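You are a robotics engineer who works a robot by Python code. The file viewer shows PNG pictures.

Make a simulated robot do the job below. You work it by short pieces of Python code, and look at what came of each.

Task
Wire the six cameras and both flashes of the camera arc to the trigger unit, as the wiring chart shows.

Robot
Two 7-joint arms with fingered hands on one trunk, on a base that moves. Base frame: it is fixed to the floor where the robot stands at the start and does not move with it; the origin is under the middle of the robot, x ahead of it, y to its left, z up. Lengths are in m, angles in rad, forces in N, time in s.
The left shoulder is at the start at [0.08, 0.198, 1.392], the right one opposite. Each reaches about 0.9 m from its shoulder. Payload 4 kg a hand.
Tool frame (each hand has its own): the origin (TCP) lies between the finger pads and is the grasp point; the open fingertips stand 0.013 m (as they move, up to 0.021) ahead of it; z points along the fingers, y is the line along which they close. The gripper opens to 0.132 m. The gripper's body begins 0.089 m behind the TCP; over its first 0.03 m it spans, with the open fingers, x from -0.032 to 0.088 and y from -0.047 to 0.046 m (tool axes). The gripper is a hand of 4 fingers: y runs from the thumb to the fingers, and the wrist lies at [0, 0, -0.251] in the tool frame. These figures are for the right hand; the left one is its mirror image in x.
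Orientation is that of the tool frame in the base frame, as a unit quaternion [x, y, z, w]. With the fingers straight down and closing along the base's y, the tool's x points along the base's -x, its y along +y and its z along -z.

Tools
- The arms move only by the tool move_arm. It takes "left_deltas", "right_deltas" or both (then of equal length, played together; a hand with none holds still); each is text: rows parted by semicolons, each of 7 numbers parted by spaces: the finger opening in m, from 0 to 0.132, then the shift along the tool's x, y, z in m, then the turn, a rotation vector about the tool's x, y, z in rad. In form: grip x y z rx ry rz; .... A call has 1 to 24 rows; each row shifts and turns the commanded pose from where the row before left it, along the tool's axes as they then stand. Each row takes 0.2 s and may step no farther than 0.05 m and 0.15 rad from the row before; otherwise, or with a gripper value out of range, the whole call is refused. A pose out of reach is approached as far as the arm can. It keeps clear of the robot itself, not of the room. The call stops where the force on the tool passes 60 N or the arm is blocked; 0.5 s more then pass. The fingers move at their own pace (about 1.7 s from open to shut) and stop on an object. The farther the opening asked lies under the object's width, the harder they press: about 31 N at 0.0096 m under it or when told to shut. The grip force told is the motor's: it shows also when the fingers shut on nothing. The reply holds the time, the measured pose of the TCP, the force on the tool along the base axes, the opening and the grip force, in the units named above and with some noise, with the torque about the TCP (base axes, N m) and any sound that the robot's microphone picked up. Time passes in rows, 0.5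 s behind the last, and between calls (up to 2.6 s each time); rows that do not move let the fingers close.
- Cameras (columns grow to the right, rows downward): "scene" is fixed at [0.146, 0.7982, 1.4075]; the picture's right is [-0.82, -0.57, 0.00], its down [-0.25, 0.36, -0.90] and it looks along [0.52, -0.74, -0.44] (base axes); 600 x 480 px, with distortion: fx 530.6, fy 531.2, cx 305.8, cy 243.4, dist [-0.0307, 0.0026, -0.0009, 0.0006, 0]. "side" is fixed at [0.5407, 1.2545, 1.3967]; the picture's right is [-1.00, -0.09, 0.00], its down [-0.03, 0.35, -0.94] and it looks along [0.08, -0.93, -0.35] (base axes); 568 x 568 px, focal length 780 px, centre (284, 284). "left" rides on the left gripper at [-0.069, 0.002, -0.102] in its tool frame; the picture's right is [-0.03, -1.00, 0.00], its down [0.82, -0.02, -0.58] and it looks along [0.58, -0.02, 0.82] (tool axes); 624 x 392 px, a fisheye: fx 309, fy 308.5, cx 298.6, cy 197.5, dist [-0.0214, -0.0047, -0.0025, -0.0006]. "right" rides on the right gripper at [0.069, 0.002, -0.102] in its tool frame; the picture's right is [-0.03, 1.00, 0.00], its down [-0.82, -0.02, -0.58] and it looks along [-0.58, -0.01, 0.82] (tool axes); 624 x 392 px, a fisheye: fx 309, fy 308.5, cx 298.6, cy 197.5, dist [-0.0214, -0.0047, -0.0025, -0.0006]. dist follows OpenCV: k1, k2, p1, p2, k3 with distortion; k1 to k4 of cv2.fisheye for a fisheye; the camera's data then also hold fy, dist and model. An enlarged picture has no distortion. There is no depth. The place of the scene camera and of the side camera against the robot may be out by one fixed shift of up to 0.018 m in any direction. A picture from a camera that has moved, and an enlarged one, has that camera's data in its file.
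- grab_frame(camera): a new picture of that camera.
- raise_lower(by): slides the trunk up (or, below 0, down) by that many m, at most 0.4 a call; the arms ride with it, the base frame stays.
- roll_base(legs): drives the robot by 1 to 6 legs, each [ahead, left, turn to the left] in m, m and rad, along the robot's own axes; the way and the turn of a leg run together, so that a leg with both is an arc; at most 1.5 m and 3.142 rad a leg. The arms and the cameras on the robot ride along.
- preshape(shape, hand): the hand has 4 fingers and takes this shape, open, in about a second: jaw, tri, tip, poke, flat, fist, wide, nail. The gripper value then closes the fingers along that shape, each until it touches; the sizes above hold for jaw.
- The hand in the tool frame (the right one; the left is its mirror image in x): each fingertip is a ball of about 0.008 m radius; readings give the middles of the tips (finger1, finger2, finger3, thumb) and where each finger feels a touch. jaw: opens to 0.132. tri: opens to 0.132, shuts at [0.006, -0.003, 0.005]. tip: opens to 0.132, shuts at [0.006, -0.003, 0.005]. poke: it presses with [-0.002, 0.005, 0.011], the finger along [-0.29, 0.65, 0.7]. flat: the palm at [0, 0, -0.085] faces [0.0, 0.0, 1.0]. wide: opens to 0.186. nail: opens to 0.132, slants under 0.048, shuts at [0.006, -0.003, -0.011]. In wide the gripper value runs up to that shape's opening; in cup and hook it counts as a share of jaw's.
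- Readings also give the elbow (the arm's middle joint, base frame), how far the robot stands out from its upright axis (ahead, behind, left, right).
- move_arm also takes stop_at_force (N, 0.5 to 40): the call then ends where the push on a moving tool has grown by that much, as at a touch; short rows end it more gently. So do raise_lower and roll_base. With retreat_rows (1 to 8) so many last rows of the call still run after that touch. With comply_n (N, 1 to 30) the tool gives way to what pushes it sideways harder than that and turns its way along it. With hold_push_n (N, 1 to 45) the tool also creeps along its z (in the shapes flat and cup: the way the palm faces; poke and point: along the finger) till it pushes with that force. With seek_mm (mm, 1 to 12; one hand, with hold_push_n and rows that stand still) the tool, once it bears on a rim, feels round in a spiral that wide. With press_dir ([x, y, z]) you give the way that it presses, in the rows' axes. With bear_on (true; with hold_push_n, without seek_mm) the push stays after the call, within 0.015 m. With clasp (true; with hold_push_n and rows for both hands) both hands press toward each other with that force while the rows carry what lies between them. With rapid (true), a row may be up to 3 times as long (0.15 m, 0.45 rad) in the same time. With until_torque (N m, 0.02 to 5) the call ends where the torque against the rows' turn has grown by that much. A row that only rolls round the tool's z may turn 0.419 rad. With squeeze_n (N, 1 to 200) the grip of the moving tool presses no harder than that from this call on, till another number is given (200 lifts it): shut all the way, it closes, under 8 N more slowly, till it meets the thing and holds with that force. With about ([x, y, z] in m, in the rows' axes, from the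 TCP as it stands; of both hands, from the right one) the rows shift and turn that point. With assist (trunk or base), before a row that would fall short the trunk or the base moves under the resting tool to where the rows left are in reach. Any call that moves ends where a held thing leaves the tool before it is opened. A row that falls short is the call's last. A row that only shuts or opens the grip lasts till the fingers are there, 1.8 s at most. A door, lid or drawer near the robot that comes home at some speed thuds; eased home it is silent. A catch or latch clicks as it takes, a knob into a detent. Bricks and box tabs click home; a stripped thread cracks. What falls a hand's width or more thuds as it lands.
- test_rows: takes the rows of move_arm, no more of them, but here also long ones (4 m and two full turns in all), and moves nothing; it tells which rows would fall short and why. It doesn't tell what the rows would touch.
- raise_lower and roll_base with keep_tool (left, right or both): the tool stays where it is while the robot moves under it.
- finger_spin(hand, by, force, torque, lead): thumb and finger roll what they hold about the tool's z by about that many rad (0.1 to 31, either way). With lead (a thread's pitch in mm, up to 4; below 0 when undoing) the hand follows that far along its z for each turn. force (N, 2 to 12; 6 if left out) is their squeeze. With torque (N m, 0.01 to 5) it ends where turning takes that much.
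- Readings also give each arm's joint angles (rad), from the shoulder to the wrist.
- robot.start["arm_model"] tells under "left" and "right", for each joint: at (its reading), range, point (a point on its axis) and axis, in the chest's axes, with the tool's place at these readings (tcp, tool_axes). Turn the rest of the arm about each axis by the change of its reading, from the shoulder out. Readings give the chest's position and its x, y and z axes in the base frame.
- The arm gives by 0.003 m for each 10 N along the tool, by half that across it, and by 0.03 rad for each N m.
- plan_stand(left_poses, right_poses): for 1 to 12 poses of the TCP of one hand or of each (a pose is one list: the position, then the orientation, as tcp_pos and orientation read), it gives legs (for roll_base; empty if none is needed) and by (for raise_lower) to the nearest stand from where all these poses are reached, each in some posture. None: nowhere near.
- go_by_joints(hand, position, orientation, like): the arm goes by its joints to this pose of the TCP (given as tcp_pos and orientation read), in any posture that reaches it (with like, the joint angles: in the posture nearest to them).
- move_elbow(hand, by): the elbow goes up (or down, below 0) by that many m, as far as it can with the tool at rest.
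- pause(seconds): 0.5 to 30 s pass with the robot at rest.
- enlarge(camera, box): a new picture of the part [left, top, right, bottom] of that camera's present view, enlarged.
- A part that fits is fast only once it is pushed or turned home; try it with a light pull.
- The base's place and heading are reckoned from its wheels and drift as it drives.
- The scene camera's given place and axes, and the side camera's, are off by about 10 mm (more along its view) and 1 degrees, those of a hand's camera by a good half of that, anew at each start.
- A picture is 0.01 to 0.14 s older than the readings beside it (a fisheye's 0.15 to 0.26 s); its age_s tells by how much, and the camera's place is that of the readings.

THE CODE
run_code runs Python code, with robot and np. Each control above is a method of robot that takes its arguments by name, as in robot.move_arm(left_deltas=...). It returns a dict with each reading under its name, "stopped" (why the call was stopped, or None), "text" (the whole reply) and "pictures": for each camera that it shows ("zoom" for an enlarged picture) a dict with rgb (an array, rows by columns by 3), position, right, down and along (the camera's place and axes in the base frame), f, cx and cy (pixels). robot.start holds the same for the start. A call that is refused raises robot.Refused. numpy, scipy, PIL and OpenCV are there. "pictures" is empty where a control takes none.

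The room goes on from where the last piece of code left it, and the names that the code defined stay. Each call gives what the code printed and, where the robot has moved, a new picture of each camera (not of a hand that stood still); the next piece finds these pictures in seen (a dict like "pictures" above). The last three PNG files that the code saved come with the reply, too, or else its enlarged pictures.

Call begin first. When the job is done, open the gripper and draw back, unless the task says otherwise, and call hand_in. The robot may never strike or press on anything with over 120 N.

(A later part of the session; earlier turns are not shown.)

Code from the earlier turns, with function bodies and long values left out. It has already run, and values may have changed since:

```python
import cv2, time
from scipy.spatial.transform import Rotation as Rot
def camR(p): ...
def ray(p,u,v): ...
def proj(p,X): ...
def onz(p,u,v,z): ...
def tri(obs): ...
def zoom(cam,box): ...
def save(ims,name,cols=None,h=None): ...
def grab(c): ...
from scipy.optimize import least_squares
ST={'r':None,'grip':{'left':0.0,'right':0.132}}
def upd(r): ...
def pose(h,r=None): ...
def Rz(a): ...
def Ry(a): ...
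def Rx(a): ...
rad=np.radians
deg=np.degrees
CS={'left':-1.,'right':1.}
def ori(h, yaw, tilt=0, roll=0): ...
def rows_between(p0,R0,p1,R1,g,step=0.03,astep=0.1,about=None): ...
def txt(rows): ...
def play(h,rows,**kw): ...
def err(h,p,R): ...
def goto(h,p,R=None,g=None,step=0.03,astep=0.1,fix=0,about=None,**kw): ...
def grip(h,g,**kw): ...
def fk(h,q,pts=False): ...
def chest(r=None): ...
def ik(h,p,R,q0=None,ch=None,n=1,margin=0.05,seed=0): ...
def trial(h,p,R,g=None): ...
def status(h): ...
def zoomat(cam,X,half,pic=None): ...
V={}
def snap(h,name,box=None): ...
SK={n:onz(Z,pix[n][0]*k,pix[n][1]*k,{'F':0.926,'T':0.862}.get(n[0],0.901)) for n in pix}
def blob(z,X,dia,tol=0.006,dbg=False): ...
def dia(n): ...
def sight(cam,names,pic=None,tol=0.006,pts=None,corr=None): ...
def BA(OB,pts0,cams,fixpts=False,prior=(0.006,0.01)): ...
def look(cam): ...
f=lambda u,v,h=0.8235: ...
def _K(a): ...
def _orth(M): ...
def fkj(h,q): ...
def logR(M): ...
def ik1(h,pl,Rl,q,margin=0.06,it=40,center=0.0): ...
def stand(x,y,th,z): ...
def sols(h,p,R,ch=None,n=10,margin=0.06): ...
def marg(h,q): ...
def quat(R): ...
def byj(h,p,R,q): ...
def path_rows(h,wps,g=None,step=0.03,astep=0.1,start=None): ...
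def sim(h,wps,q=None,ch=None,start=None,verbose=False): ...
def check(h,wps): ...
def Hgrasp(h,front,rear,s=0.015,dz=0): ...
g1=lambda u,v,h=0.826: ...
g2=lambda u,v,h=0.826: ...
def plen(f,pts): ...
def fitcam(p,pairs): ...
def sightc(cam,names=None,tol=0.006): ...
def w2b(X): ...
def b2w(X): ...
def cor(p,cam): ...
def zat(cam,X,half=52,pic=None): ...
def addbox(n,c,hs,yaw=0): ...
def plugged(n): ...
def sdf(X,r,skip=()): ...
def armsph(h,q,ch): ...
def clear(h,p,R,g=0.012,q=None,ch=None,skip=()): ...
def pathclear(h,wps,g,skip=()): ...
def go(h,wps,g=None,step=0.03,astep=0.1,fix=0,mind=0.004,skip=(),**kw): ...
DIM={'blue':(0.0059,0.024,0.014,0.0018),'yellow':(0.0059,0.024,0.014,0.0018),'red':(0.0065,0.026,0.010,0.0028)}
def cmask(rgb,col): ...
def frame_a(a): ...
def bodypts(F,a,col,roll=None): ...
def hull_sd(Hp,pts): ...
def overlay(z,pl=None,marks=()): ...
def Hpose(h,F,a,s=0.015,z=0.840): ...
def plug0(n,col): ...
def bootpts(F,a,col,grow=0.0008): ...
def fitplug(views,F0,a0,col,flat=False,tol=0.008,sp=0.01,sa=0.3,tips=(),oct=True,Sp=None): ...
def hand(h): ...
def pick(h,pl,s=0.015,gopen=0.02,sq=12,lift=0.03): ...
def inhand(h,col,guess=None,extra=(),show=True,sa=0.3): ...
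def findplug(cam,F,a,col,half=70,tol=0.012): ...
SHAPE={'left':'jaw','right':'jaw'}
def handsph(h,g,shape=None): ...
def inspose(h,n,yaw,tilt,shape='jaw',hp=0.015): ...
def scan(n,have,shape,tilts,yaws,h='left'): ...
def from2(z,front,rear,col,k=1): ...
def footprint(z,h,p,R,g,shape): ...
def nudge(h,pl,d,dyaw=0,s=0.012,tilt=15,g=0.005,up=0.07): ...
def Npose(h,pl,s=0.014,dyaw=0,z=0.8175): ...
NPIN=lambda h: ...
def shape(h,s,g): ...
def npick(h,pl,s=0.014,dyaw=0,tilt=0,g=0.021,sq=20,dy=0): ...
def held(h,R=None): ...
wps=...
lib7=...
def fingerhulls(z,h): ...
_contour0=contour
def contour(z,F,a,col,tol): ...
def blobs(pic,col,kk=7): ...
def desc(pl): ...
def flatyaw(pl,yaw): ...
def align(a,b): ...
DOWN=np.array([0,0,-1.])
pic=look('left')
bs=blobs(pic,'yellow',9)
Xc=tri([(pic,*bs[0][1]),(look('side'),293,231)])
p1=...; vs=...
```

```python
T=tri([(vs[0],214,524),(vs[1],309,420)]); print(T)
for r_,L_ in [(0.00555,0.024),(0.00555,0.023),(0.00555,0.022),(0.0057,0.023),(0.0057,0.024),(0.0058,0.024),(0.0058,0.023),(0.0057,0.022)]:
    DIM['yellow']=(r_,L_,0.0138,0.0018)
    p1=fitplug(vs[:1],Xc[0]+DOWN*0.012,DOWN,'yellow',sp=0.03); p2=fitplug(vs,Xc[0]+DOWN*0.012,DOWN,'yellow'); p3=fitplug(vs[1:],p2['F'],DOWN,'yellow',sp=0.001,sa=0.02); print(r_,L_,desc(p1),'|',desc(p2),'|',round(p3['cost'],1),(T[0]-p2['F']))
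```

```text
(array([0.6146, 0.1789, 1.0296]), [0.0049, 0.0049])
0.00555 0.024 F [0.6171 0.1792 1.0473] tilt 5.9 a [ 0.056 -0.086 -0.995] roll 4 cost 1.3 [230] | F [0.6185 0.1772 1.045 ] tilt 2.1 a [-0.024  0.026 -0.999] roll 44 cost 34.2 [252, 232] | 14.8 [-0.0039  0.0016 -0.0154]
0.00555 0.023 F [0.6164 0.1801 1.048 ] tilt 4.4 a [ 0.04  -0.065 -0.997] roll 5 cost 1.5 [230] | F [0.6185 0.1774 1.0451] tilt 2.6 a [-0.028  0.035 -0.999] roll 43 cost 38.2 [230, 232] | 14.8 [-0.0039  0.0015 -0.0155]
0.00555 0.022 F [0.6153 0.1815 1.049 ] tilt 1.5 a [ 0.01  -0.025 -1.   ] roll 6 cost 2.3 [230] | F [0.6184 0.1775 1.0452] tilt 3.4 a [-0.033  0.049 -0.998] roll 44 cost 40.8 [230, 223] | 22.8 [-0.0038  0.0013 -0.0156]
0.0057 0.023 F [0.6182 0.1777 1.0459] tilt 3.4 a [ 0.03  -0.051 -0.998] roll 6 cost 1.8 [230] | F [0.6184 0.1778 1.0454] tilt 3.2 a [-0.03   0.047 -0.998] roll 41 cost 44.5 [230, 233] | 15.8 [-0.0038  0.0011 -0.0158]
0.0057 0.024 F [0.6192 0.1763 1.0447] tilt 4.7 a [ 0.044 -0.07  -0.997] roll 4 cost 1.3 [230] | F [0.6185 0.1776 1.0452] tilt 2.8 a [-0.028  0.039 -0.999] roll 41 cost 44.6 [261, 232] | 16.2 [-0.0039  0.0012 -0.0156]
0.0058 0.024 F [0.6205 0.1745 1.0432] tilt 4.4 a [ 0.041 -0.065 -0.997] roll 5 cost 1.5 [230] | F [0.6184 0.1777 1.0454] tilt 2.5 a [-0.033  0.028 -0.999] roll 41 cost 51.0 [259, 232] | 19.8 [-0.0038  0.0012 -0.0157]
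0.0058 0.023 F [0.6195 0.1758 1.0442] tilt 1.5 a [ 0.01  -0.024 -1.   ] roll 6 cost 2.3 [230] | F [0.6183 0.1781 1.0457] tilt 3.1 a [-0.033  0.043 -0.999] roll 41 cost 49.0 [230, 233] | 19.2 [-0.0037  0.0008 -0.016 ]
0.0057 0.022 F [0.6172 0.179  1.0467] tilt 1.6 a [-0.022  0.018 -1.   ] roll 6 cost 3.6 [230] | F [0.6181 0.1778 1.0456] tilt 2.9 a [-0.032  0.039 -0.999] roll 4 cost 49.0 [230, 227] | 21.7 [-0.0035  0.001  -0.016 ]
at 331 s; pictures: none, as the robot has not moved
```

```python
T=tri([(vs[0],214,524),(vs[1],309*568/624,420*568/624)]); print(T)
CH=[0.001,0.001]
def bodypts(F,a,col,roll=None):
    r,L,_,_=DIM[col]; a,u,v=frame_a(a)
    if roll is None: an=np.arange(24)*np.pi/12; rr=r*1.04
    else: an=roll+np.pi/8+np.arange(8)*np.pi/4; rr=r/np.cos(np.pi/8)
    ring=(np.cos(an)[:,None]*u+np.sin(an)[:,None]*v)
    return np.vstack([F+rr*ring,F-a*(L-CH[0])+rr*ring,F-a*L+(rr-CH[1])*ring])
DIM['yellow']=DIM['blue']=(0.00555,0.024,0.0138,0.0018)
for CH in [[0.001,0.001],[0.0015,0.001],[0.002,0.0012],[0.002,0.002]]:
    p1=fitplug(vs[:1],Xc[0]+DOWN*0.012,DOWN,'yellow',sp=0.03); p2=fitplug([V['b1z']],np.array([0.4532,0.1476,0.8265]),np.array([-0.1,1,0]),'blue',sp=0.02)
    print(CH,desc(p1),'|',desc(p2),(proj(vs[0],p1['tip']-p1['a']*0.0018)))
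```

```text
(array([0.6176, 0.1785, 1.0343]), [0.0006, 0.0006])
[0.001, 0.001] F [0.6164 0.1801 1.048 ] tilt 4.4 a [ 0.04  -0.065 -0.997] roll 5 cost 1.5 [230] | F [0.4535 0.1476 0.8284] tilt 90.8 a [-0.109  0.994  0.014] roll 9 cost 1.9 [312] [215.8413 514.658 ]
[0.0015, 0.001] F [0.616  0.1806 1.0485] tilt 5.4 a [ 0.051 -0.078 -0.996] roll 6 cost 16.2 [273] | F [0.4537 0.1477 0.8306] tilt 88.6 a [-0.112  0.993 -0.025] roll 2 cost 3.0 [319] [216.1511 513.2596]
[0.002, 0.0012] F [0.6154 0.1813 1.0489] tilt 2.1 a [ 0.016 -0.033 -0.999] roll 6 cost 2.2 [230] | F [0.4539 0.1477 0.8323] tilt 87.7 a [-0.113  0.993 -0.041] roll 4 cost 4.3 [326] [214.7485 518.4627]
[0.002, 0.002] F [0.6152 0.1816 1.0491] tilt 1.7 a [ 0.012 -0.027 -1.   ] roll 6 cost 2.3 [230] | F [0.4539 0.1475 0.8322] tilt 86.4 a [-0.115  0.991 -0.063] roll 3 cost 4.0 [326] [214.5088 519.232 ]
at 331 s; pictures: none, as the robot has not moved
```

```python
CH=[0.001,0.001]
JPIN=lambda h:np.array([-CS[h]*0.018,0,0.005])
def airpose(h,pl,yaw,tilt=70,s=0.0145,back=0,a=None):
    a=pl['a'] if a is None else a; R=align(DOWN,a)@ori(h,yaw,tilt); c=pl['F']-a*s
    fw=np.array([np.cos(rad(yaw)),np.sin(rad(yaw)),0])
    return c-R@JPIN(h)-fw*back,R
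v1=vs[0]; p1=fitplug([v1],Xc[0]+DOWN*0.012,DOWN,'yellow',sp=0.03,sa=0.01); yw=flatyaw(p1,-35); print(desc(p1),yw)
pg,Rg=airpose('left',p1,yw,70,back=0.025,a=DOWN)
go('left',[(pg-[0.02,-0.02,0],Rg),(pg,Rg)],g=0.04,step=0.015,fix=1); upd(robot.pause(seconds=1))
v2=zat('left',p1['F']+[0,0,0.01],52); v2['excl']=fingerhulls(v2,'left')
p2=fitplug([v1,v2],p1['F'],DOWN,'yellow'); p3=fitplug([v2],p1['F'],DOWN,'yellow',sa=0.01); print(desc(p2)); print(desc(p3)); print(flatyaw(p2,yw))
save([overlay(v2,p2),overlay(zat('side',p1['F'],47),p2)],'a.png')
```

```text
F [0.6168 0.1795 1.0471] tilt 0.3 a [-0.003 -0.004 -1.   ] roll 3 cost 2.1 [230] -48.392065836971454
F [0.6079 0.1926 1.0575] tilt 7.2 a [-0.08   0.096 -0.992] roll 21 cost 87.4 [273, 148]
F [0.6194 0.1814 1.0472] tilt 0.1 a [-0.001 -0.002 -1.   ] roll 3 cost 2.3 [170]
-66.62924290199072
at 335 s; pictures: scene, left, side, a.png
```

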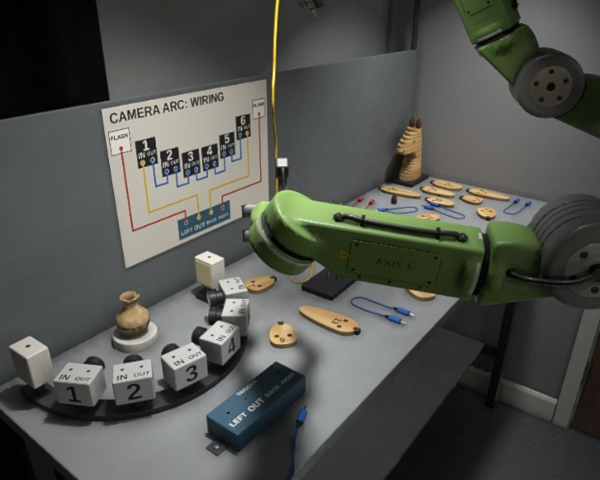

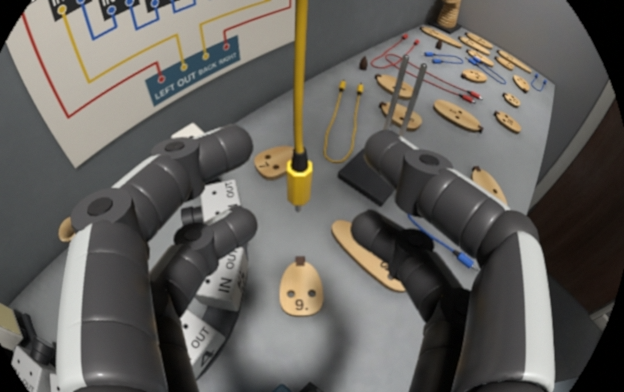

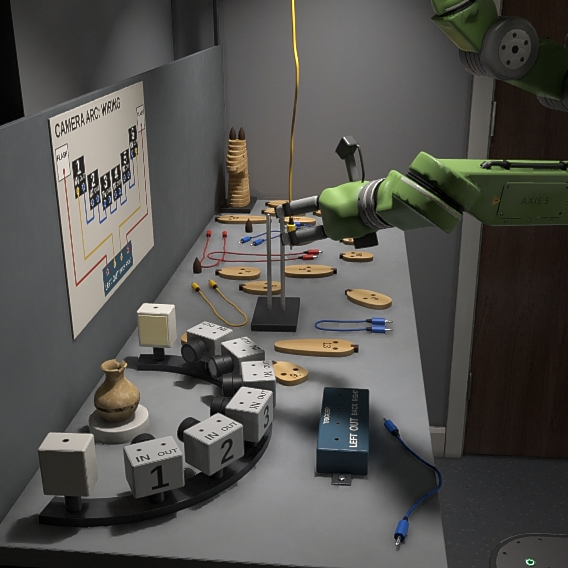

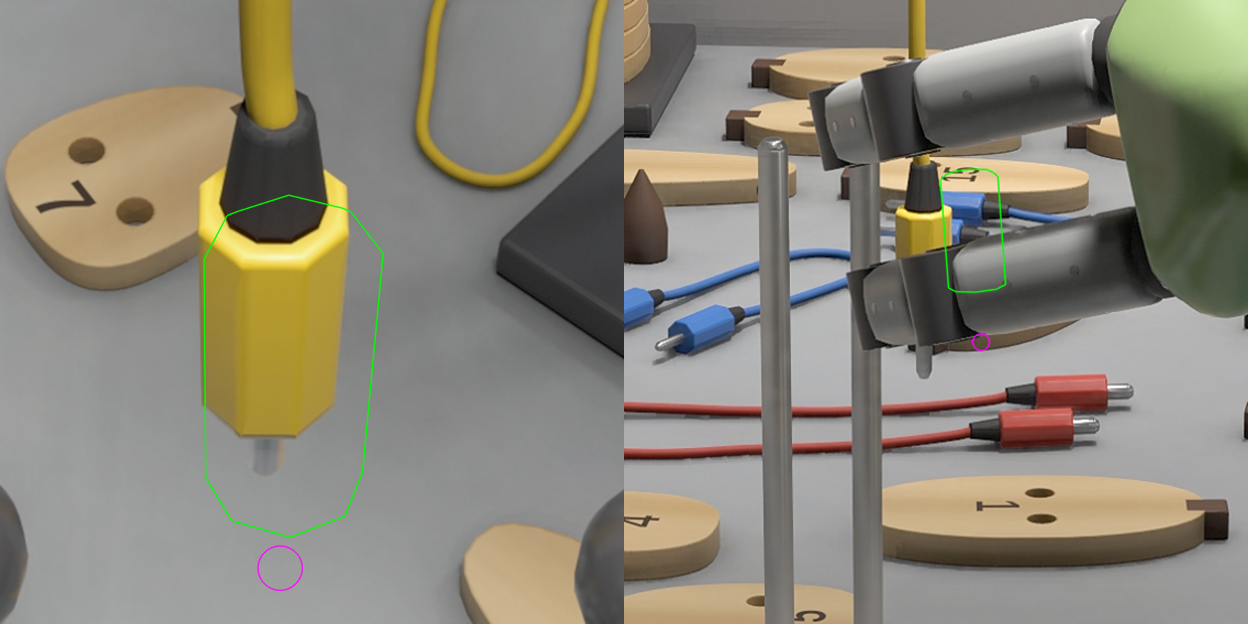

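```python
def airfit(h,F,col,a=DOWN,sa=0.01,tol=0.008):
    v=zat(h,F-a*0.01,52); v['excl']=fingerhulls(v,h); pl=fitplug([v],F,a,col,sa=sa,tol=tol,sp=0.02); pl=fitplug([v],pl['F'],pl['a'] if sa>0.05 else a,col,sa=sa,tol=0.003); pl['z']=v
    p,R=pose(h); pl['Ft']=R.T@(pl['F']-p); pl['at']=R.T@pl['a']
    d=JPIN(h) if SHAPE[h]=='jaw' else NPIN(h); w=pl['Ft']-d; s=w@pl['at']; off=w-s*pl['at']
    print(desc(pl),'| pinch s %.1f off'%(s*1000),(off*1000).round(1),'at',pl['at'].round(3)); return pl
pl=p3
for i in range(2):
    pg,Rg=airpose('left',pl,yw,70,a=DOWN); goto('left',pg,Rg,g=0.04,step=0.008); upd(robot.pause(seconds=0.7))
    pl=airfit('left',pl['F'],'yellow')
i0=overlay(pl['z'],pl)
play('left',[[0.018,0,0,0,0,0,0]]); play('left',[[0.0,0,0,0,0,0,0]]*5,squeeze_n=6); hand('left')
play('left',[[0.0,0,0,0,0,0,0]]*3,squeeze_n=20); hand('left'); upd(robot.pause(seconds=0.7))
pl=airfit('left',pl['F'],'yellow',sa=0.1)
save([i0,overlay(pl['z'],pl),overlay(zat('side',pl['F'],47),pl)],'a.png',h=520)
```

```text
F [0.6197 0.1807 1.046 ] tilt 0.1 a [ 0.002 -0.    -1.   ] roll 2 cost 8.5 [240] | pinch s 14.0 off [ 0.2  1.2 -0.4] at [ 0.939 -0.002  0.344]
F [0.6179 0.1803 1.0468] tilt 0.1 a [ 0.001 -0.001 -1.   ] roll 2 cost 7.3 [240] | pinch s 14.3 off [ 0.7 -2.7 -1.8] at [ 0.94  -0.001  0.342]
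left w 0.0021 f 5.4 tips [[0.018, 0.0109, 0.0054], [0.0173, -0.0115, 0.0053]] touch [None, [0.0179, 0.005, 0.0054], [0.0173, -0.0056, 0.0053], None] F [0.12, -0.01, 0.08]
left w 0.0028 f 20.0 tips [[0.0183, 0.0104, 0.0048], [0.018, -0.0115, 0.005]] touch [None, [0.0182, 0.0049, 0.0044], [0.0181, -0.0052, 0.0057], None] F [0.52, -0.28, 0.0]
F [0.6253 0.1718 1.0201] tilt 5.2 a [-0.024  0.088 -0.996] roll 7 cost 11.8 [145] | pinch s 39.9 off [-3.2 -4.3 12.2] at [0.964 0.039 0.263]
at 343 s; pictures: scene, left, side, a.png
```

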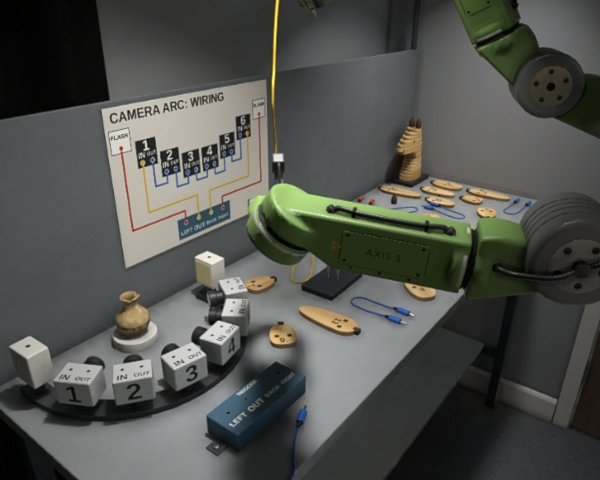

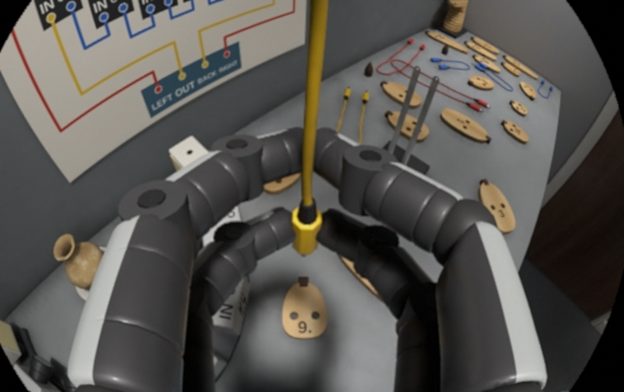

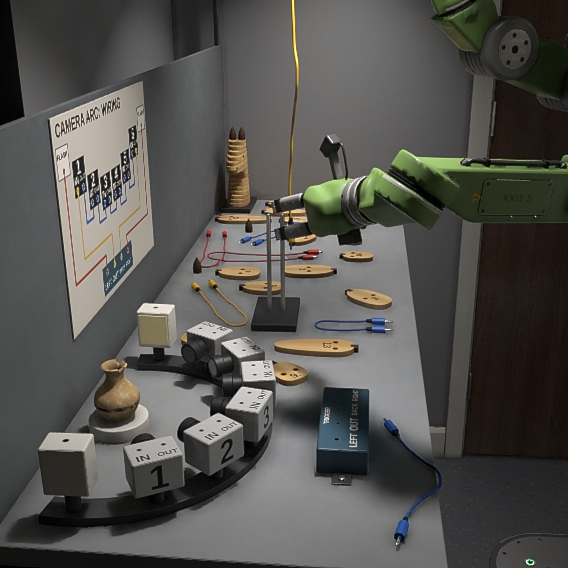

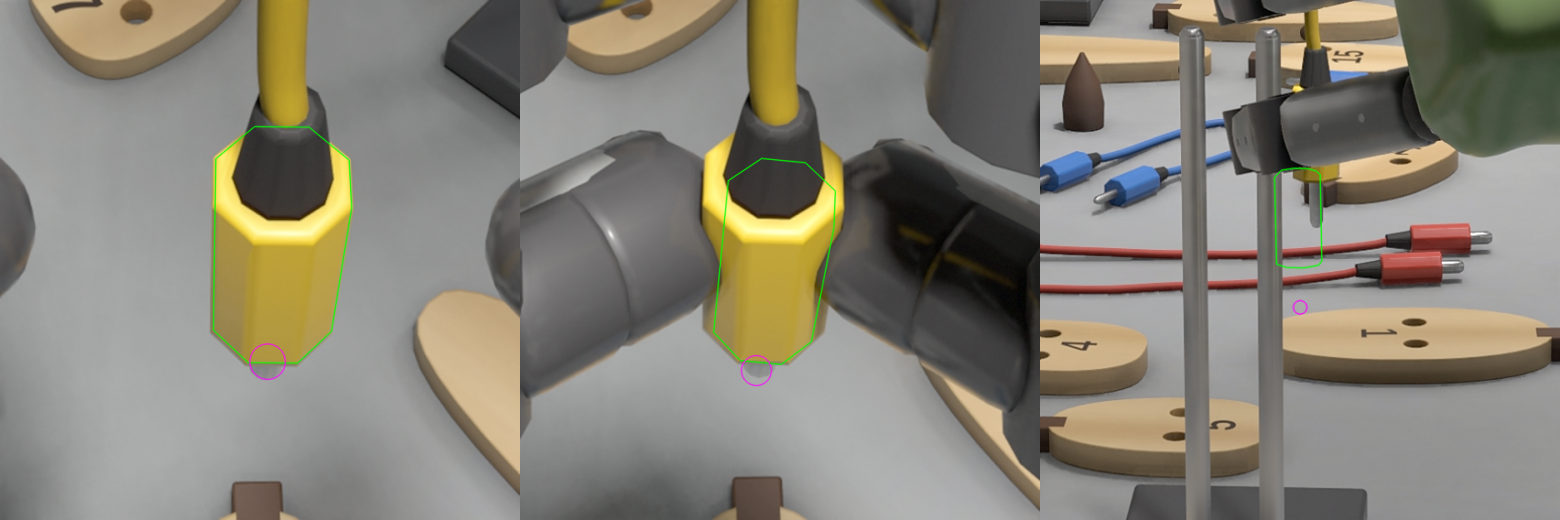

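```python
lib8=r'''
YOFF={'left':-0.001,'right':0.0008}
GR={}
def inhand(h,col,guess=None,side=(),sa=0.08,dpos=None):
    p,R=pose(h); Ft,at=guess or GR[h]; F=p+R@Ft; a=R@at
    v=zat(h,F+a*0.002,52); 
    pin=(JPIN(h) if SHAPE[h]=='jaw' else NPIN(h))+[0,YOFF[h],0]
    tips=np.array(ST['r'][h+'_fingertips']); ex=[]
    for sy in(-1,1):
        d=np.array([0,sy*0.99,-0.13]) if SHAPE[h]=='nail' else np.array([0,sy*0.76,-0.65]); pts=[]
        for f in(0,0.024):
            X=p+R@(pin+[0,sy*0.011,0]+d*f); s=v['f']/((X-v['position'])@v['along']); an=np.arange(12)*np.pi/6
            pts.append(proj(v,X)+0.0085*s*np.stack([np.cos(an),np.sin(an)],1))
        ex.append(np.vstack(pts))
    v['excl']=ex
    Sp=np.diag([1/0.0015,1/0.002,1/0.0015])@R.T
    pl=fitplug([v],F,a,col,sa=sa,tol=0.004,Sp=Sp); pl['z']=v
    pl['Ft']=R.T@(pl['F']-p); pl['at']=R.T@pl['a']; w=pl['Ft']-pin; s=w@pl['at']
    print('inhand',desc(pl),'| s %.1f off'%(s*1000),((w-s*pl['at'])*1000).round(1),'at',pl['at'].round(3)); return pl
def setgrip(h,at,s=0.0145):
    at=np.array(at,float); at/=np.linalg.norm(at); pin=(JPIN(h) if SHAPE[h]=='jaw' else NPIN(h))+[0,YOFF[h],0]; GR[h]=(pin+at*s,at)
'''
exec(lib8)
setgrip('left',[0.94,0,0.342]); pl=inhand('left','yellow'); i0=overlay(pl['z'],pl)
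p0,R0=pose('left')
for d in [[1,0,0],[1,0,0],[-1,0,0],[-1,0,0],[0,1,0],[0,1,0],[0,-1,0],[0,-1,0],[0,0,1],[0,0,1],[0,0,-1],[0,0,0],[0,0,0]]:
    play('left',[[0,*(R0.T@np.array(d)*0.001),0,0,0]]); p,R=pose('left'); print(d,((p-p0)*1000).round(1),(logR(R@R0.T)*1000).round(0),ST['r']['chest position'])
save([i0],'a.png')
```

```text
inhand F [0.6184 0.1802 1.045 ] tilt 3.5 a [ 0.059  0.016 -0.998] roll 9 cost 16.9 [116] | s 15.9 off [ 0.8 -2.2 -1.8] at [0.929 0.053 0.366]
[1, 0, 0] [ 0.7 -0.4  0.2] [ 2.  1. -2.] [0.004, 0.0016, 1.3709]
[1, 0, 0] [1.1 0.  0. ] [ 2.  1. -2.] [0.004, 0.0016, 1.3709]
[-1, 0, 0] [1.2 0.1 0. ] [ 2.  1. -2.] [0.004, 0.0016, 1.3709]
[-1, 0, 0] [-0.1  1.3  1.6] [ 4.  1. -0.] [0.004, 0.0016, 1.3709]
[0, 1, 0] [-0.1  1.3  1.2] [ 1. -0. -1.] [0.004, 0.0016, 1.3709]
[0, 1, 0] [0.2 2.4 0.2] [2. 0. 2.] [0.004, 0.0016, 1.3709]
[0, -1, 0] [0.4 1.3 0.4] [ 1. -0. -1.] [0.004, 0.0016, 1.3709]
[0, -1, 0] [-0.1  0.   0.8] [ 1. -1.  1.] [0.004, 0.0016, 1.3709]
[0, 0, 1] [0.  0.7 2.2] [0. 0. 0.] [0.004, 0.0016, 1.3709]
[0, 0, 1] [0.  0.8 2. ] [ 4.  3. -1.] [0.004, 0.0016, 1.3709]
[0, 0, -1] [0.  0.7 2.1] [ 1. -0. -1.] [0.004, 0.0016, 1.3709]
[0, 0, 0] [0.  0.7 2. ] [ 1. -0. -1.] [0.004, 0.0016, 1.3709]
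[0, 0, 0] [0.  0.7 2.1] [2. 0. 2.] [0.004, 0.0016, 1.3709]
at 348 s; pictures: scene, left, side, a.png
```

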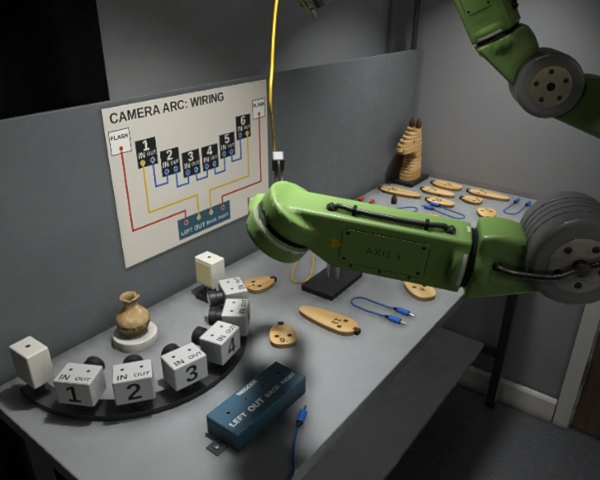

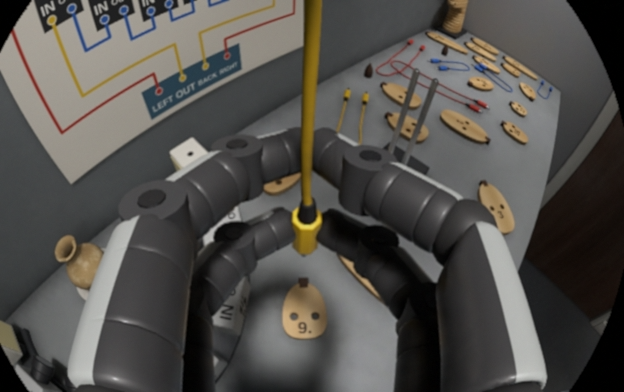

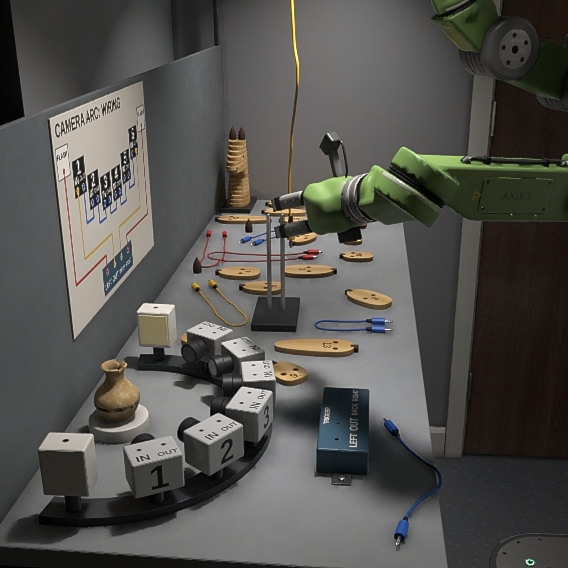

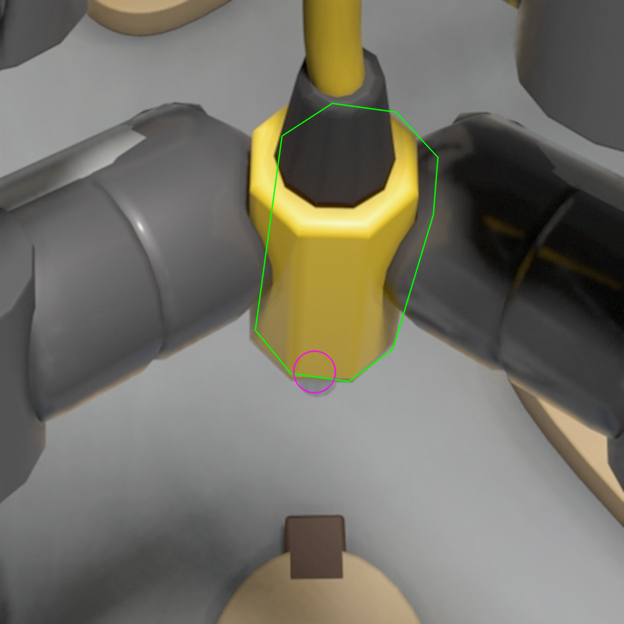

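```python
v=pl['z']; v['excl']=[]
def cscore(rgb,col):
    I=cv2.GaussianBlur(rgb.astype(np.float32),(0,0),0.8); R,G,B=I[...,0],I[...,1],I[...,2]
    if col=='blue': return np.minimum((B-R)/(B+12)/0.42,(B-G)/(B+12)/0.24)
    if col=='yellow': return (G-B)/(G+12)/0.47*(G>0.62*R)
    return (R-np.maximum(G,B))/(R+12)/0.42
sc=cscore(v['rgb'],'yellow')
p,R=pose('left'); Ft,at=GR['left']
c,s=contour(v,p+R@Ft,R@at,'yellow',0.004); im=overlay(v)
for x in c: cv2.circle(im,tuple(x.astype(int).tolist()),1,(0,0,255),-1)
p1=fitplug([v],pl['F'],R@at,'yellow',sa=0.08,tol=0.004,sp=0.003); print(desc(p1),R.T@(p1['F']-p),R.T@p1['a'])
save([cv2.applyColorMap(np.clip(sc*128,0,255).astype(np.uint8),cv2.COLORMAP_JET)[...,::-1],im,overlay(v,p1)],'a.png',h=520)
```

```text
F [0.6181 0.1816 1.0476] tilt 1.5 a [ 0.023 -0.012 -1.   ] roll 42 cost 31.0 [246] [ 0.0333 -0.0021  0.0083] [0.9309 0.0071 0.3652]
at 348 s; pictures: a.png
```

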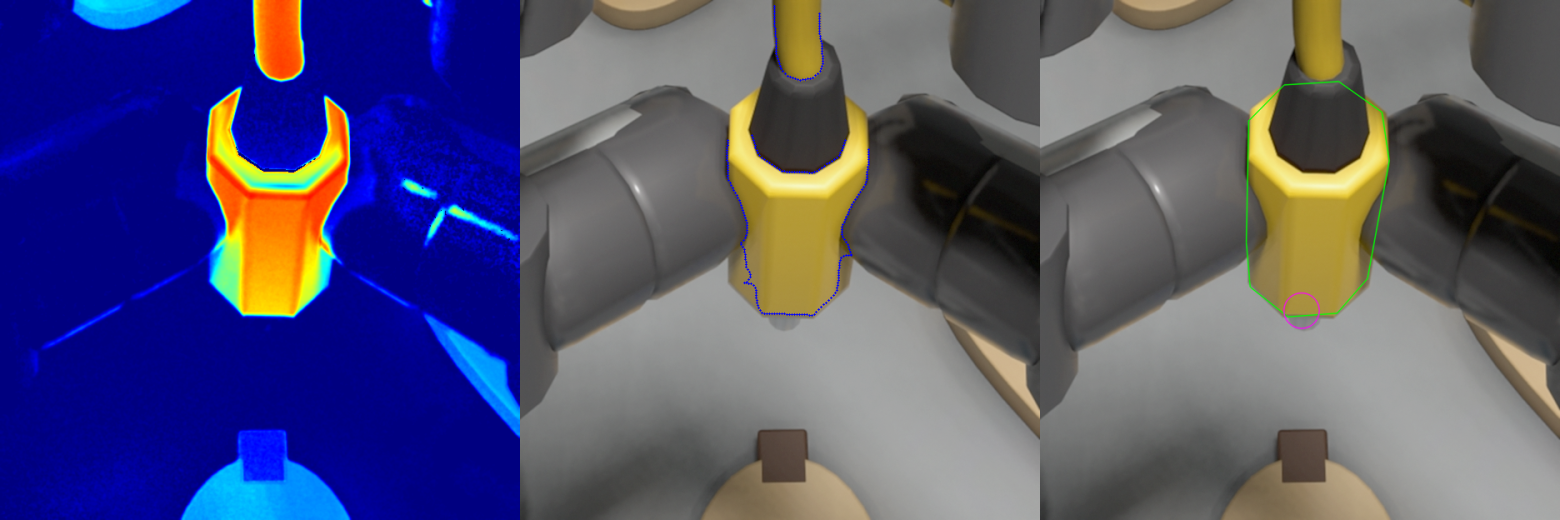

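```python
lib9=r'''
from scipy.ndimage import map_coordinates
def edges(z,pl,rng):
    col=pl['col']
    if 'sc' not in z: z['sc']=np.clip(cscore(z['rgb'],col),0,1.15)
    s=z['f']/((pl['F']-z['position'])@z['along']); Hp=proj(z,bodypts(pl['F'],pl['a'],col,pl['roll']))
    Hh=Hp[cv2.convexHull(Hp.astype(np.float32),returnPoints=False)[:,0]]; cen=Hh.mean(0); out=[]
    t=np.arange(-rng*s,rng*s+0.01,0.5); H,W=z['sc'].shape
    for A,B in zip(Hh,np.roll(Hh,-1,0)):
        L=np.linalg.norm(B-A); n=np.array([(B-A)[1],-(B-A)[0]])/max(L,1e-9)
        if (A-cen)@n<0: n=-n
        m=int(L/(0.00035*s))
        for f in (np.arange(m)+0.5)/max(m,1):
            q=A+(B-A)*f; P=q+t[:,None]*n
            if P.min()<1 or P[:,0].max()>W-2 or P[:,1].max()>H-2: continue
            pr=map_coordinates(z['sc'],[P[:,1],P[:,0]],order=1); g=pr[:-6]-pr[6:]; i=g.argmax()
            if g[i]>0.25 and 0<i<len(g)-1 and pr[i]>0.55: out.append(q+t[i+3]*n)
    c=np.array(out).reshape(-1,2)
    if len(c): c=c[hull_sd(proj(z,bootpts(pl['F'],pl['a'],col,0.0003)),c)>0]
    return c,s
def refine(views,pl,a0=None,sa=0.1,sp=0.003,tips=(),shift=0.0,F0=None):
    pl=dict(pl); col=pl['col']; a0=pl['a'] if a0 is None else a0; F0=pl['F'].copy() if F0 is None else F0
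    if pl['roll'] is None: pl['roll']=0.
    for rng in(0.0015,0.001,0.0007):
        data=[(z,*edges(z,pl,rng)) for z in views]; data=[d for d in data if len(d[1])>4]; a1,u1,v1=frame_a(pl['a']); F1=pl['F']
        def un(x): a=a1+x[3]*u1+x[4]*v1; return F1+x[:3],a/np.linalg.norm(a),x[5]
        def f(x,sc):
            F,a,ro=un(x); B=bodypts(F,a,col,ro); res=[]
            for z,c,s in data:
                d=hull_sd(proj(z,B),c)/s; res.append(np.sign(d)*np.sqrt(np.log1p((d/sc)**2)))
            for z,uv in tips:
                s=z['f']/((F-z['position'])@z['along']); res.append((proj(z,F+a*(DIM[col][2]-DIM[col][3]))-uv)/s/0.00005)
            return np.concatenate(res+[(F-F0)/sp,(a-a0)/sa])
        best=None
        for r0 in([0,0.26,0.52] if rng>0.0012 else [0]):
            x=np.r_[np.zeros(5),pl['roll']+r0]
            for sc in(0.0004,0.00012): s=least_squares(f,x,args=(sc,),x_scale=[1e-3]*3+[0.05,0.05,0.2],max_nfev=30); x=s.x
            if best is None or s.cost<best.cost: best=s
        F,a,ro=un(best.x); pl.update(F=F,a=a,roll=ro,tip=F+a*DIM[col][2],cost=best.cost,n=[len(d[1]) for d in data])
    return pl
def intool(h,pl):
    p,R=pose(h); pin=(JPIN(h) if SHAPE[h]=='jaw' else NPIN(h))+[0,YOFF[h],0]
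    pl['Ft']=R.T@(pl['F']-p); pl['at']=R.T@pl['a']; w=pl['Ft']-pin; s=w@pl['at']; pl['s']=s; pl['off']=w-s*pl['at']
    print(h,desc(pl),'| s %.1f off'%(s*1000),(pl['off']*1000).round(1),'at',pl['at'].round(3)); return pl
def inhand(h,col,sa=0.05,rough=True):
    p,R=pose(h); Ft,at=GR[h]; F=p+R@Ft; a=R@at; v=zat(h,F+a*0.002,52)
    pl=fitplug([v],F,a,col,sa=0.03,tol=0.004,sp=0.002) if rough else {'F':F,'a':a,'roll':0.,'col':col}
    pl=refine([v],pl,a,sa=sa,F0=F); pl['z']=v; return intool(h,pl)
def airfit(h,F,col,a=DOWN,sa=0.01,tol=0.008):
    v=zat(h,F-a*0.01,52); pl=fitplug([v],F,a,col,sa=max(sa,0.02),tol=tol,sp=0.02); pl=refine([v],pl,a,sa=sa,sp=0.01); pl['z']=v; return intool(h,pl)
def both(wl,wr,step=0.015,astep=0.06,mind=0.004):
    for h,w in(('left',wl),('right',wr)):
        c=pathclear(h,w,ST['grip'][h])
        if c[0]<mind: raise RuntimeError(f'clearance {h} {c}')
    rows={'left':[],'right':[]}; cur={h:pose(h) for h in rows}; longr={'left':[],'right':[]}
    for a,b in zip(wl,wr):
        tg={'left':a,'right':b}
        n=int(max(1,*[np.ceil(max(np.linalg.norm(np.array(tg[h][0])-cur[h][0])/step,np.linalg.norm(logR(cur[h][1].T@tg[h][1]))/astep)) for h in rows]))
        for h in rows:
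            p0,R0=cur[h]; p1,R1=np.array(tg[h][0],float),tg[h][1]; rv=logR(R0.T@R1); Rp=R0
            longr[h].append([ST['grip'][h],*(R0.T@(p1-p0)),*rv])
            for i in range(1,n+1):
                rows[h].append([ST['grip'][h],*(Rp.T@(p1-p0)/n),*(rv/n)]); Rp=R0@Rot.from_rotvec(rv*i/n).as_matrix()
            cur[h]=(p1,R1)
    t=robot.test_rows(left_deltas=txt(longr['left']),right_deltas=txt(longr['right']))['text']
    if not t.startswith('every'): raise RuntimeError(t.split('fingertips')[0])
    for i in range(0,len(rows['left']),24):
        r=upd(robot.move_arm(left_deltas=txt(rows['left'][i:i+24]),right_deltas=txt(rows['right'][i:i+24])))
        if r['stopped']: raise RuntimeError(r['stopped'])
def overpose(h,n,yaw,up,col):
    Ft,at=GR[h]; tilt=deg(np.arccos(np.clip(at[2],-1,1))); R=ori(h,yaw,tilt); R=align(R@at,DOWN)@R
    return SK[n]+[0,0,up]-R@(Ft+at*DIM[col][2]),R
'''
exec(lib9); YOFF['left']=-0.002
setgrip('left',[0.94,0,0.342]); pl=inhand('left','yellow'); i0=overlay(pl['z'],pl); GR['left']=(pl['Ft'],pl['at'])
pL,RL=overpose('left','6O',-25,0.03,'yellow'); print(pL)
pR,RR=pose('right')
both([(pL+[-0.05,0.01,0.07],RL),(pL,RL)],[([0.63,0.12,1.30],ori('right',50,50)),([0.66,0.09,1.23],ori('right',45,40))])
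status('left'); status('right'); hand('left'); hand('right')
save([i0,zat('side',SK['6O']+[0,0,0.03],47)],'a.png')
```

```text
left F [0.6185 0.1827 1.0545] tilt 2.4 a [ 0.026 -0.032 -0.999] roll 4 cost 19.7 [101] | s 8.5 off [ 1.2  0.9 -2.9] at [ 0.924 -0.004  0.381]
[0.7645 0.1615 0.9701]
left p [0.7646, 0.1602, 0.9684] q [0.131, 0.106, 0.92, 0.379, 1.293, -0.686, 0.471] F [0.3, -0.4, -0.4] w 0.0028 20.2 elbow [0.2601, 0.2218, 1.1504] chest [0.004, 0.0012, 1.375]
right p [0.6593, 0.0893, 1.2314] q [-0.354, 0.433, 1.075, 0.798, 0.944, -2.021, 1.927] F [-0.1, 0.5, 1.1] w 0.0 19.9 elbow [0.3025, -0.1139, 1.2466] chest [0.004, 0.0012, 1.375]
left w 0.0028 f 20.2 tips [[0.0183, 0.0104, 0.0048], [0.018, -0.0115, 0.005]] touch [None, [0.0182, 0.0049, 0.0043], [0.0178, -0.0053, 0.0051], None] F [0.3, -0.4, -0.4]
right w 0.0 f 19.9 tips [[-0.0182, 0.0105, -0.0127], [-0.018, -0.0108, -0.0119]] touch [None, [-0.019, 0.0065, -0.0124], [-0.018, -0.0061, -0.0114], None] F [-0.1, 0.5, 1.1]
at 351 s; pictures: scene, right, left, side, a.png
```

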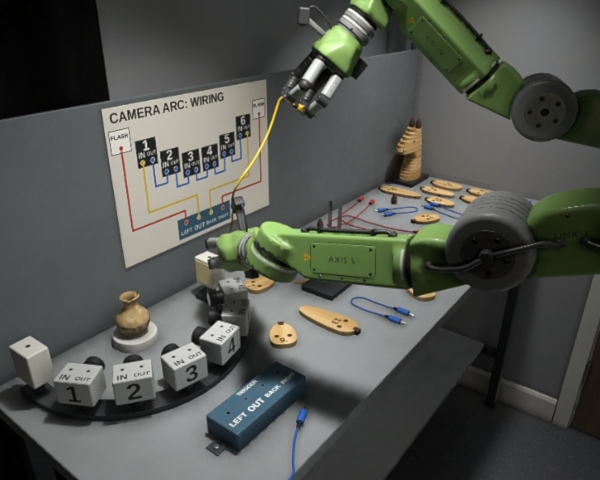

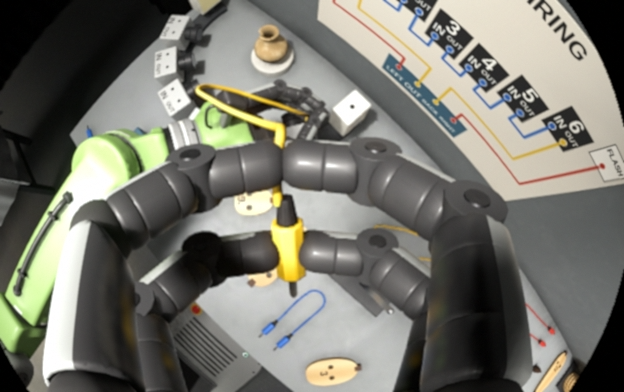

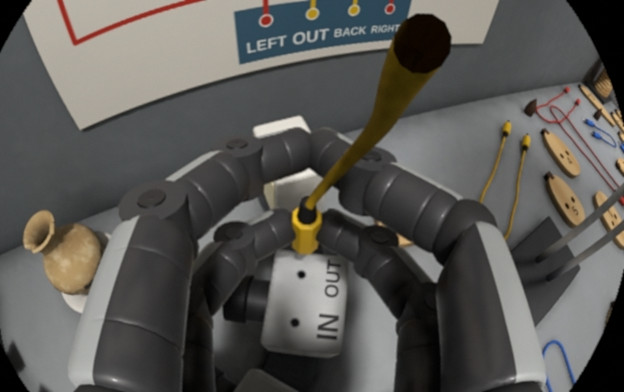

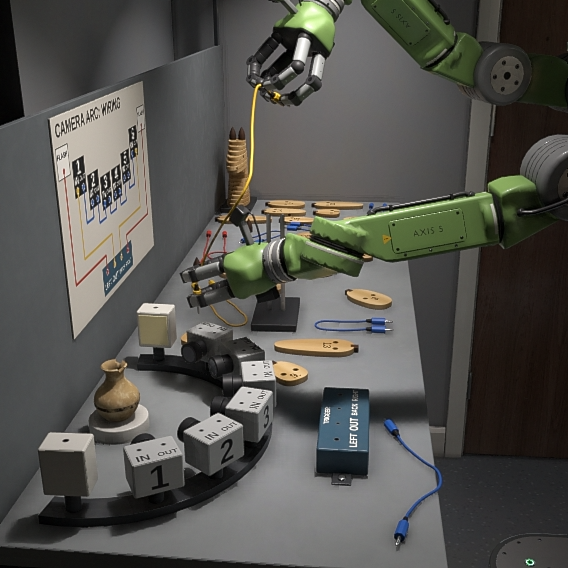

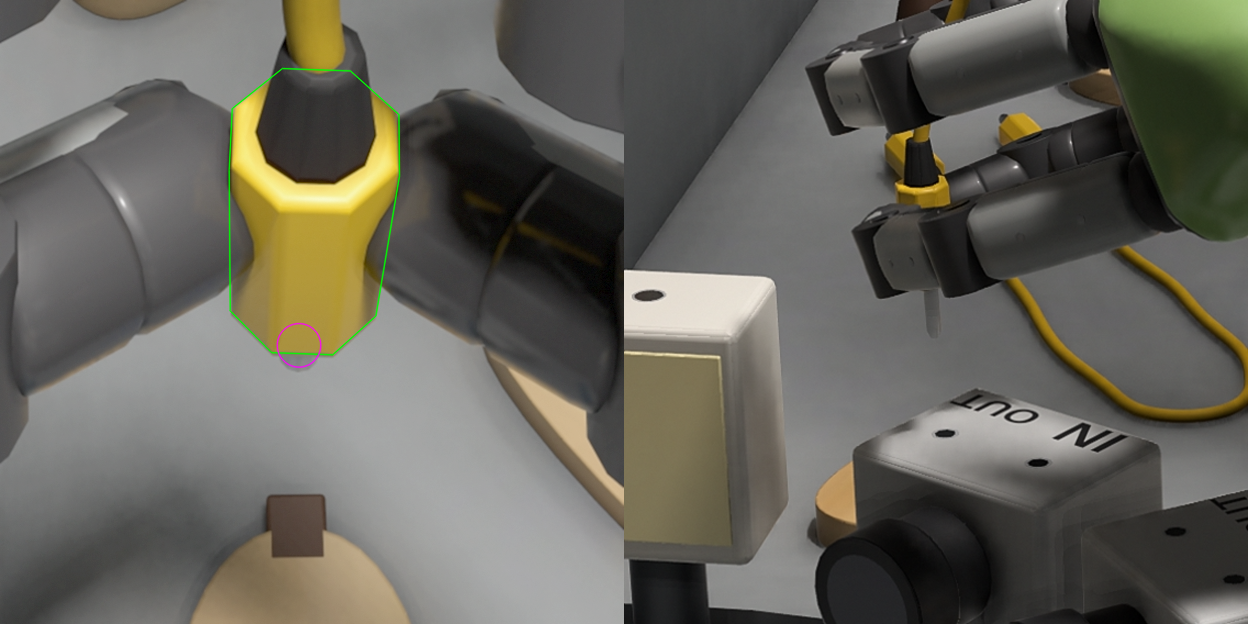

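```python
lib10=r'''
def register(h,v,names):
    rows=[];b=[];got=[]
    for n in names:
        u,w=proj(v,SK[n]); H,W=v['rgb'].shape[:2]
        if not(25<u<W-25 and 25<w<H-25): continue
        bb=blob(v,SK[n],dia(n),0.007)
        if bb:
            o,d=ray(v,*bb[1]); M=np.eye(3)-np.outer(d,d); rows.append(M/0.0001); b.append(M@(SK[n]-o)/0.0001); got.append(n)
    if not got: return None,got
    A=np.vstack(rows+[np.eye(3)/0.0015]); x=np.linalg.lstsq(A,np.r_[np.concatenate(b),0,0,0],rcond=None)[0]
    return x,got
def shifted(v,d):
    q=dict(v); q['position']=v['position']+d; return q
def crop(im,uv,half,scale=2):
    u,v=int(round(uv[0])),int(round(uv[1])); im=np.pad(im,((half,half),(half,half),(0,0))); c=im[v:v+2*half,u:u+2*half]
    return cv2.resize(c,None,fx=scale,fy=scale,interpolation=cv2.INTER_CUBIC)
'''
exec(lib10)
p0,R0=pose('left'); goto('left',p0+[0,0,-0.014],R0,step=0.008); upd(robot.pause(seconds=0.5))
vh=zat('left',SK['6O']+[0,0,0.008],52); vsd=zat('side',SK['6O']+[0,0,0.03],47); vsc=zat('scene',SK['6O']+[0,0,0.03],50)
d,got=register('left',vh,['6O','6I']); print(d,got)
vh=shifted(vh,d); p,R=pose('left'); Ft,at=GR['left']
pl={'F':p+d+R@(Ft+at*0.005),'a':R@at,'roll':0.,'col':'yellow'}; pl['tip']=pl['F']+pl['a']*0.0138
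save([overlay(vh,pl,[SK['6O']]),overlay(vsd,pl,[SK['6O']])],'a.png',h=800)
```

```text
[0.0009 0.0008 0.0001] ['6O']
at 353 s; pictures: scene, left, side, a.png
```

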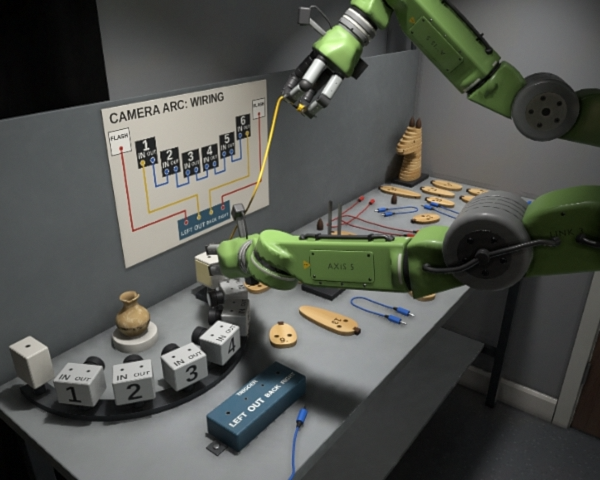

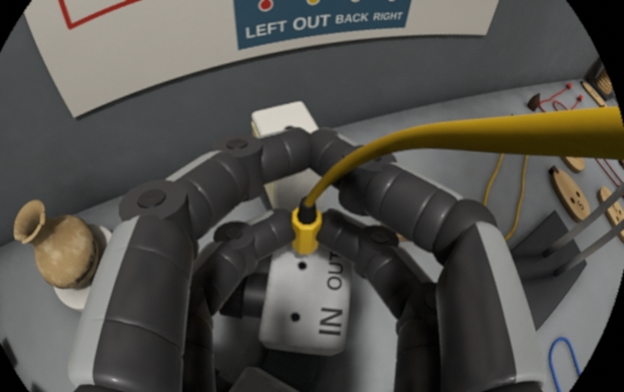

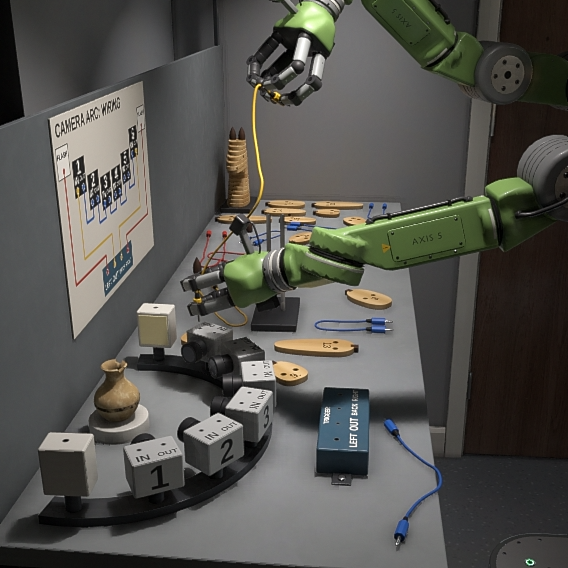

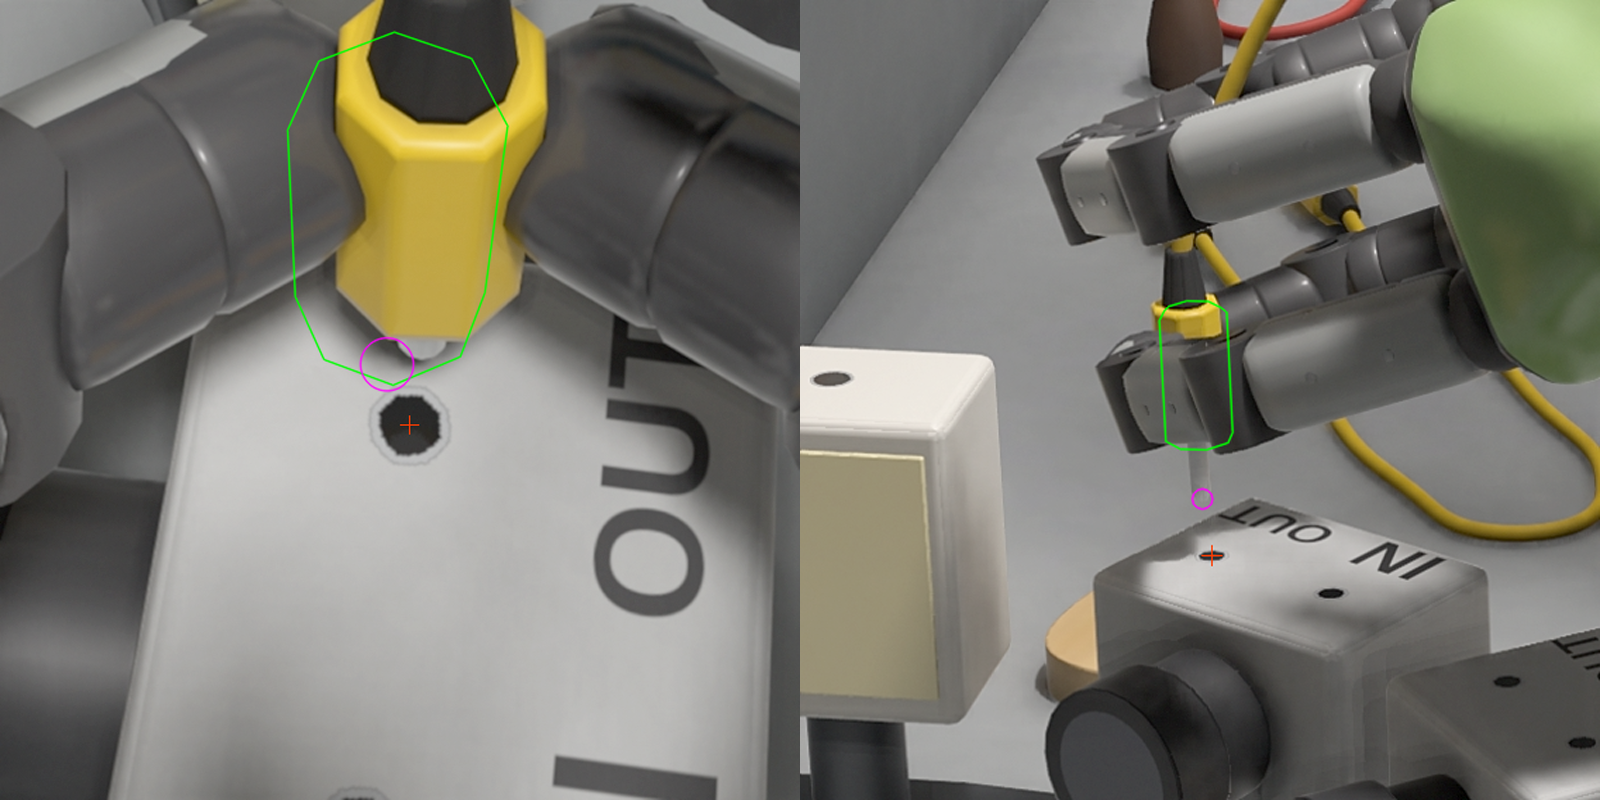

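```python
tips=[(vsd,np.array([402,497])*568/800),(vh,np.array([421,335])*624/800)]
T=tri([(z,*uv) for z,uv in tips]); print(T,T[0]-SK['6O'])
B=tri([(vsd,384*568/800,250*568/800),(vsd,384*568/800,250*568/800.1)]) if 0 else None
vh=shifted(zat('left',SK['6O']+[0,0,0.024],52),d)
F=T[0]+[0,0,0.012]
for r_ in [0.00555,0.0057,0.0058,0.0059]:
    DIM['yellow']=(r_,0.024,0.0138,0.0018)
    p2=refine([vh,vsd],{'F':F,'a':DOWN,'roll':0.,'col':'yellow'},DOWN,tips=tips)
    p1=refine([vh],p2,DOWN,sp=0.01,sa=0.1)
    print(r_,desc(p2),'|',desc(p1),p1['tip']-p2['tip'])
save([overlay(vh,p2,[SK['6O']]),overlay(vsd,p2,[SK['6O']])],'a.png',h=700)
```

```text
(array([0.761 , 0.1614, 0.9099]), [0.0003, 0.0003]) [ 0.0018 -0.0015  0.0107]
0.00555 F [0.7618 0.1611 0.9218] tilt 4.2 a [-0.066  0.032 -0.997] roll 25 cost 91.4 [94] | F [0.7594 0.1626 0.9293] tilt 0.8 a [ 0.001 -0.014 -1.   ] roll 26 cost 16.8 [107] [-0.0014  0.0009  0.0075]
0.0057 F [0.7613 0.1613 0.9218] tilt 1.6 a [-0.027  0.002 -1.   ] roll 41 cost 96.6 [69, 22] | F [0.7605 0.162  0.9265] tilt 0.8 a [-0.011 -0.007 -1.   ] roll 26 cost 18.9 [112] [-0.0006  0.0006  0.0046]
0.0058 F [0.7619 0.1611 0.9218] tilt 4.7 a [-0.078  0.027 -0.997] roll 20 cost 106.7 [115] | F [0.7613 0.1616 0.9246] tilt 1.2 a [-0.02  -0.003 -1.   ] roll 26 cost 16.8 [114] [0.0001 0.0001 0.0027]
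0.0059 F [0.7621 0.161  0.9218] tilt 5.7 a [-0.095  0.032 -0.995] roll 26 cost 81.7 [108] | F [0.762  0.1612 0.9227] tilt 1.6 a [-0.027  0.001 -1.   ] roll 26 cost 17.2 [114] [ 0.0008 -0.0003  0.0008]
at 353 s; pictures: a.png
```

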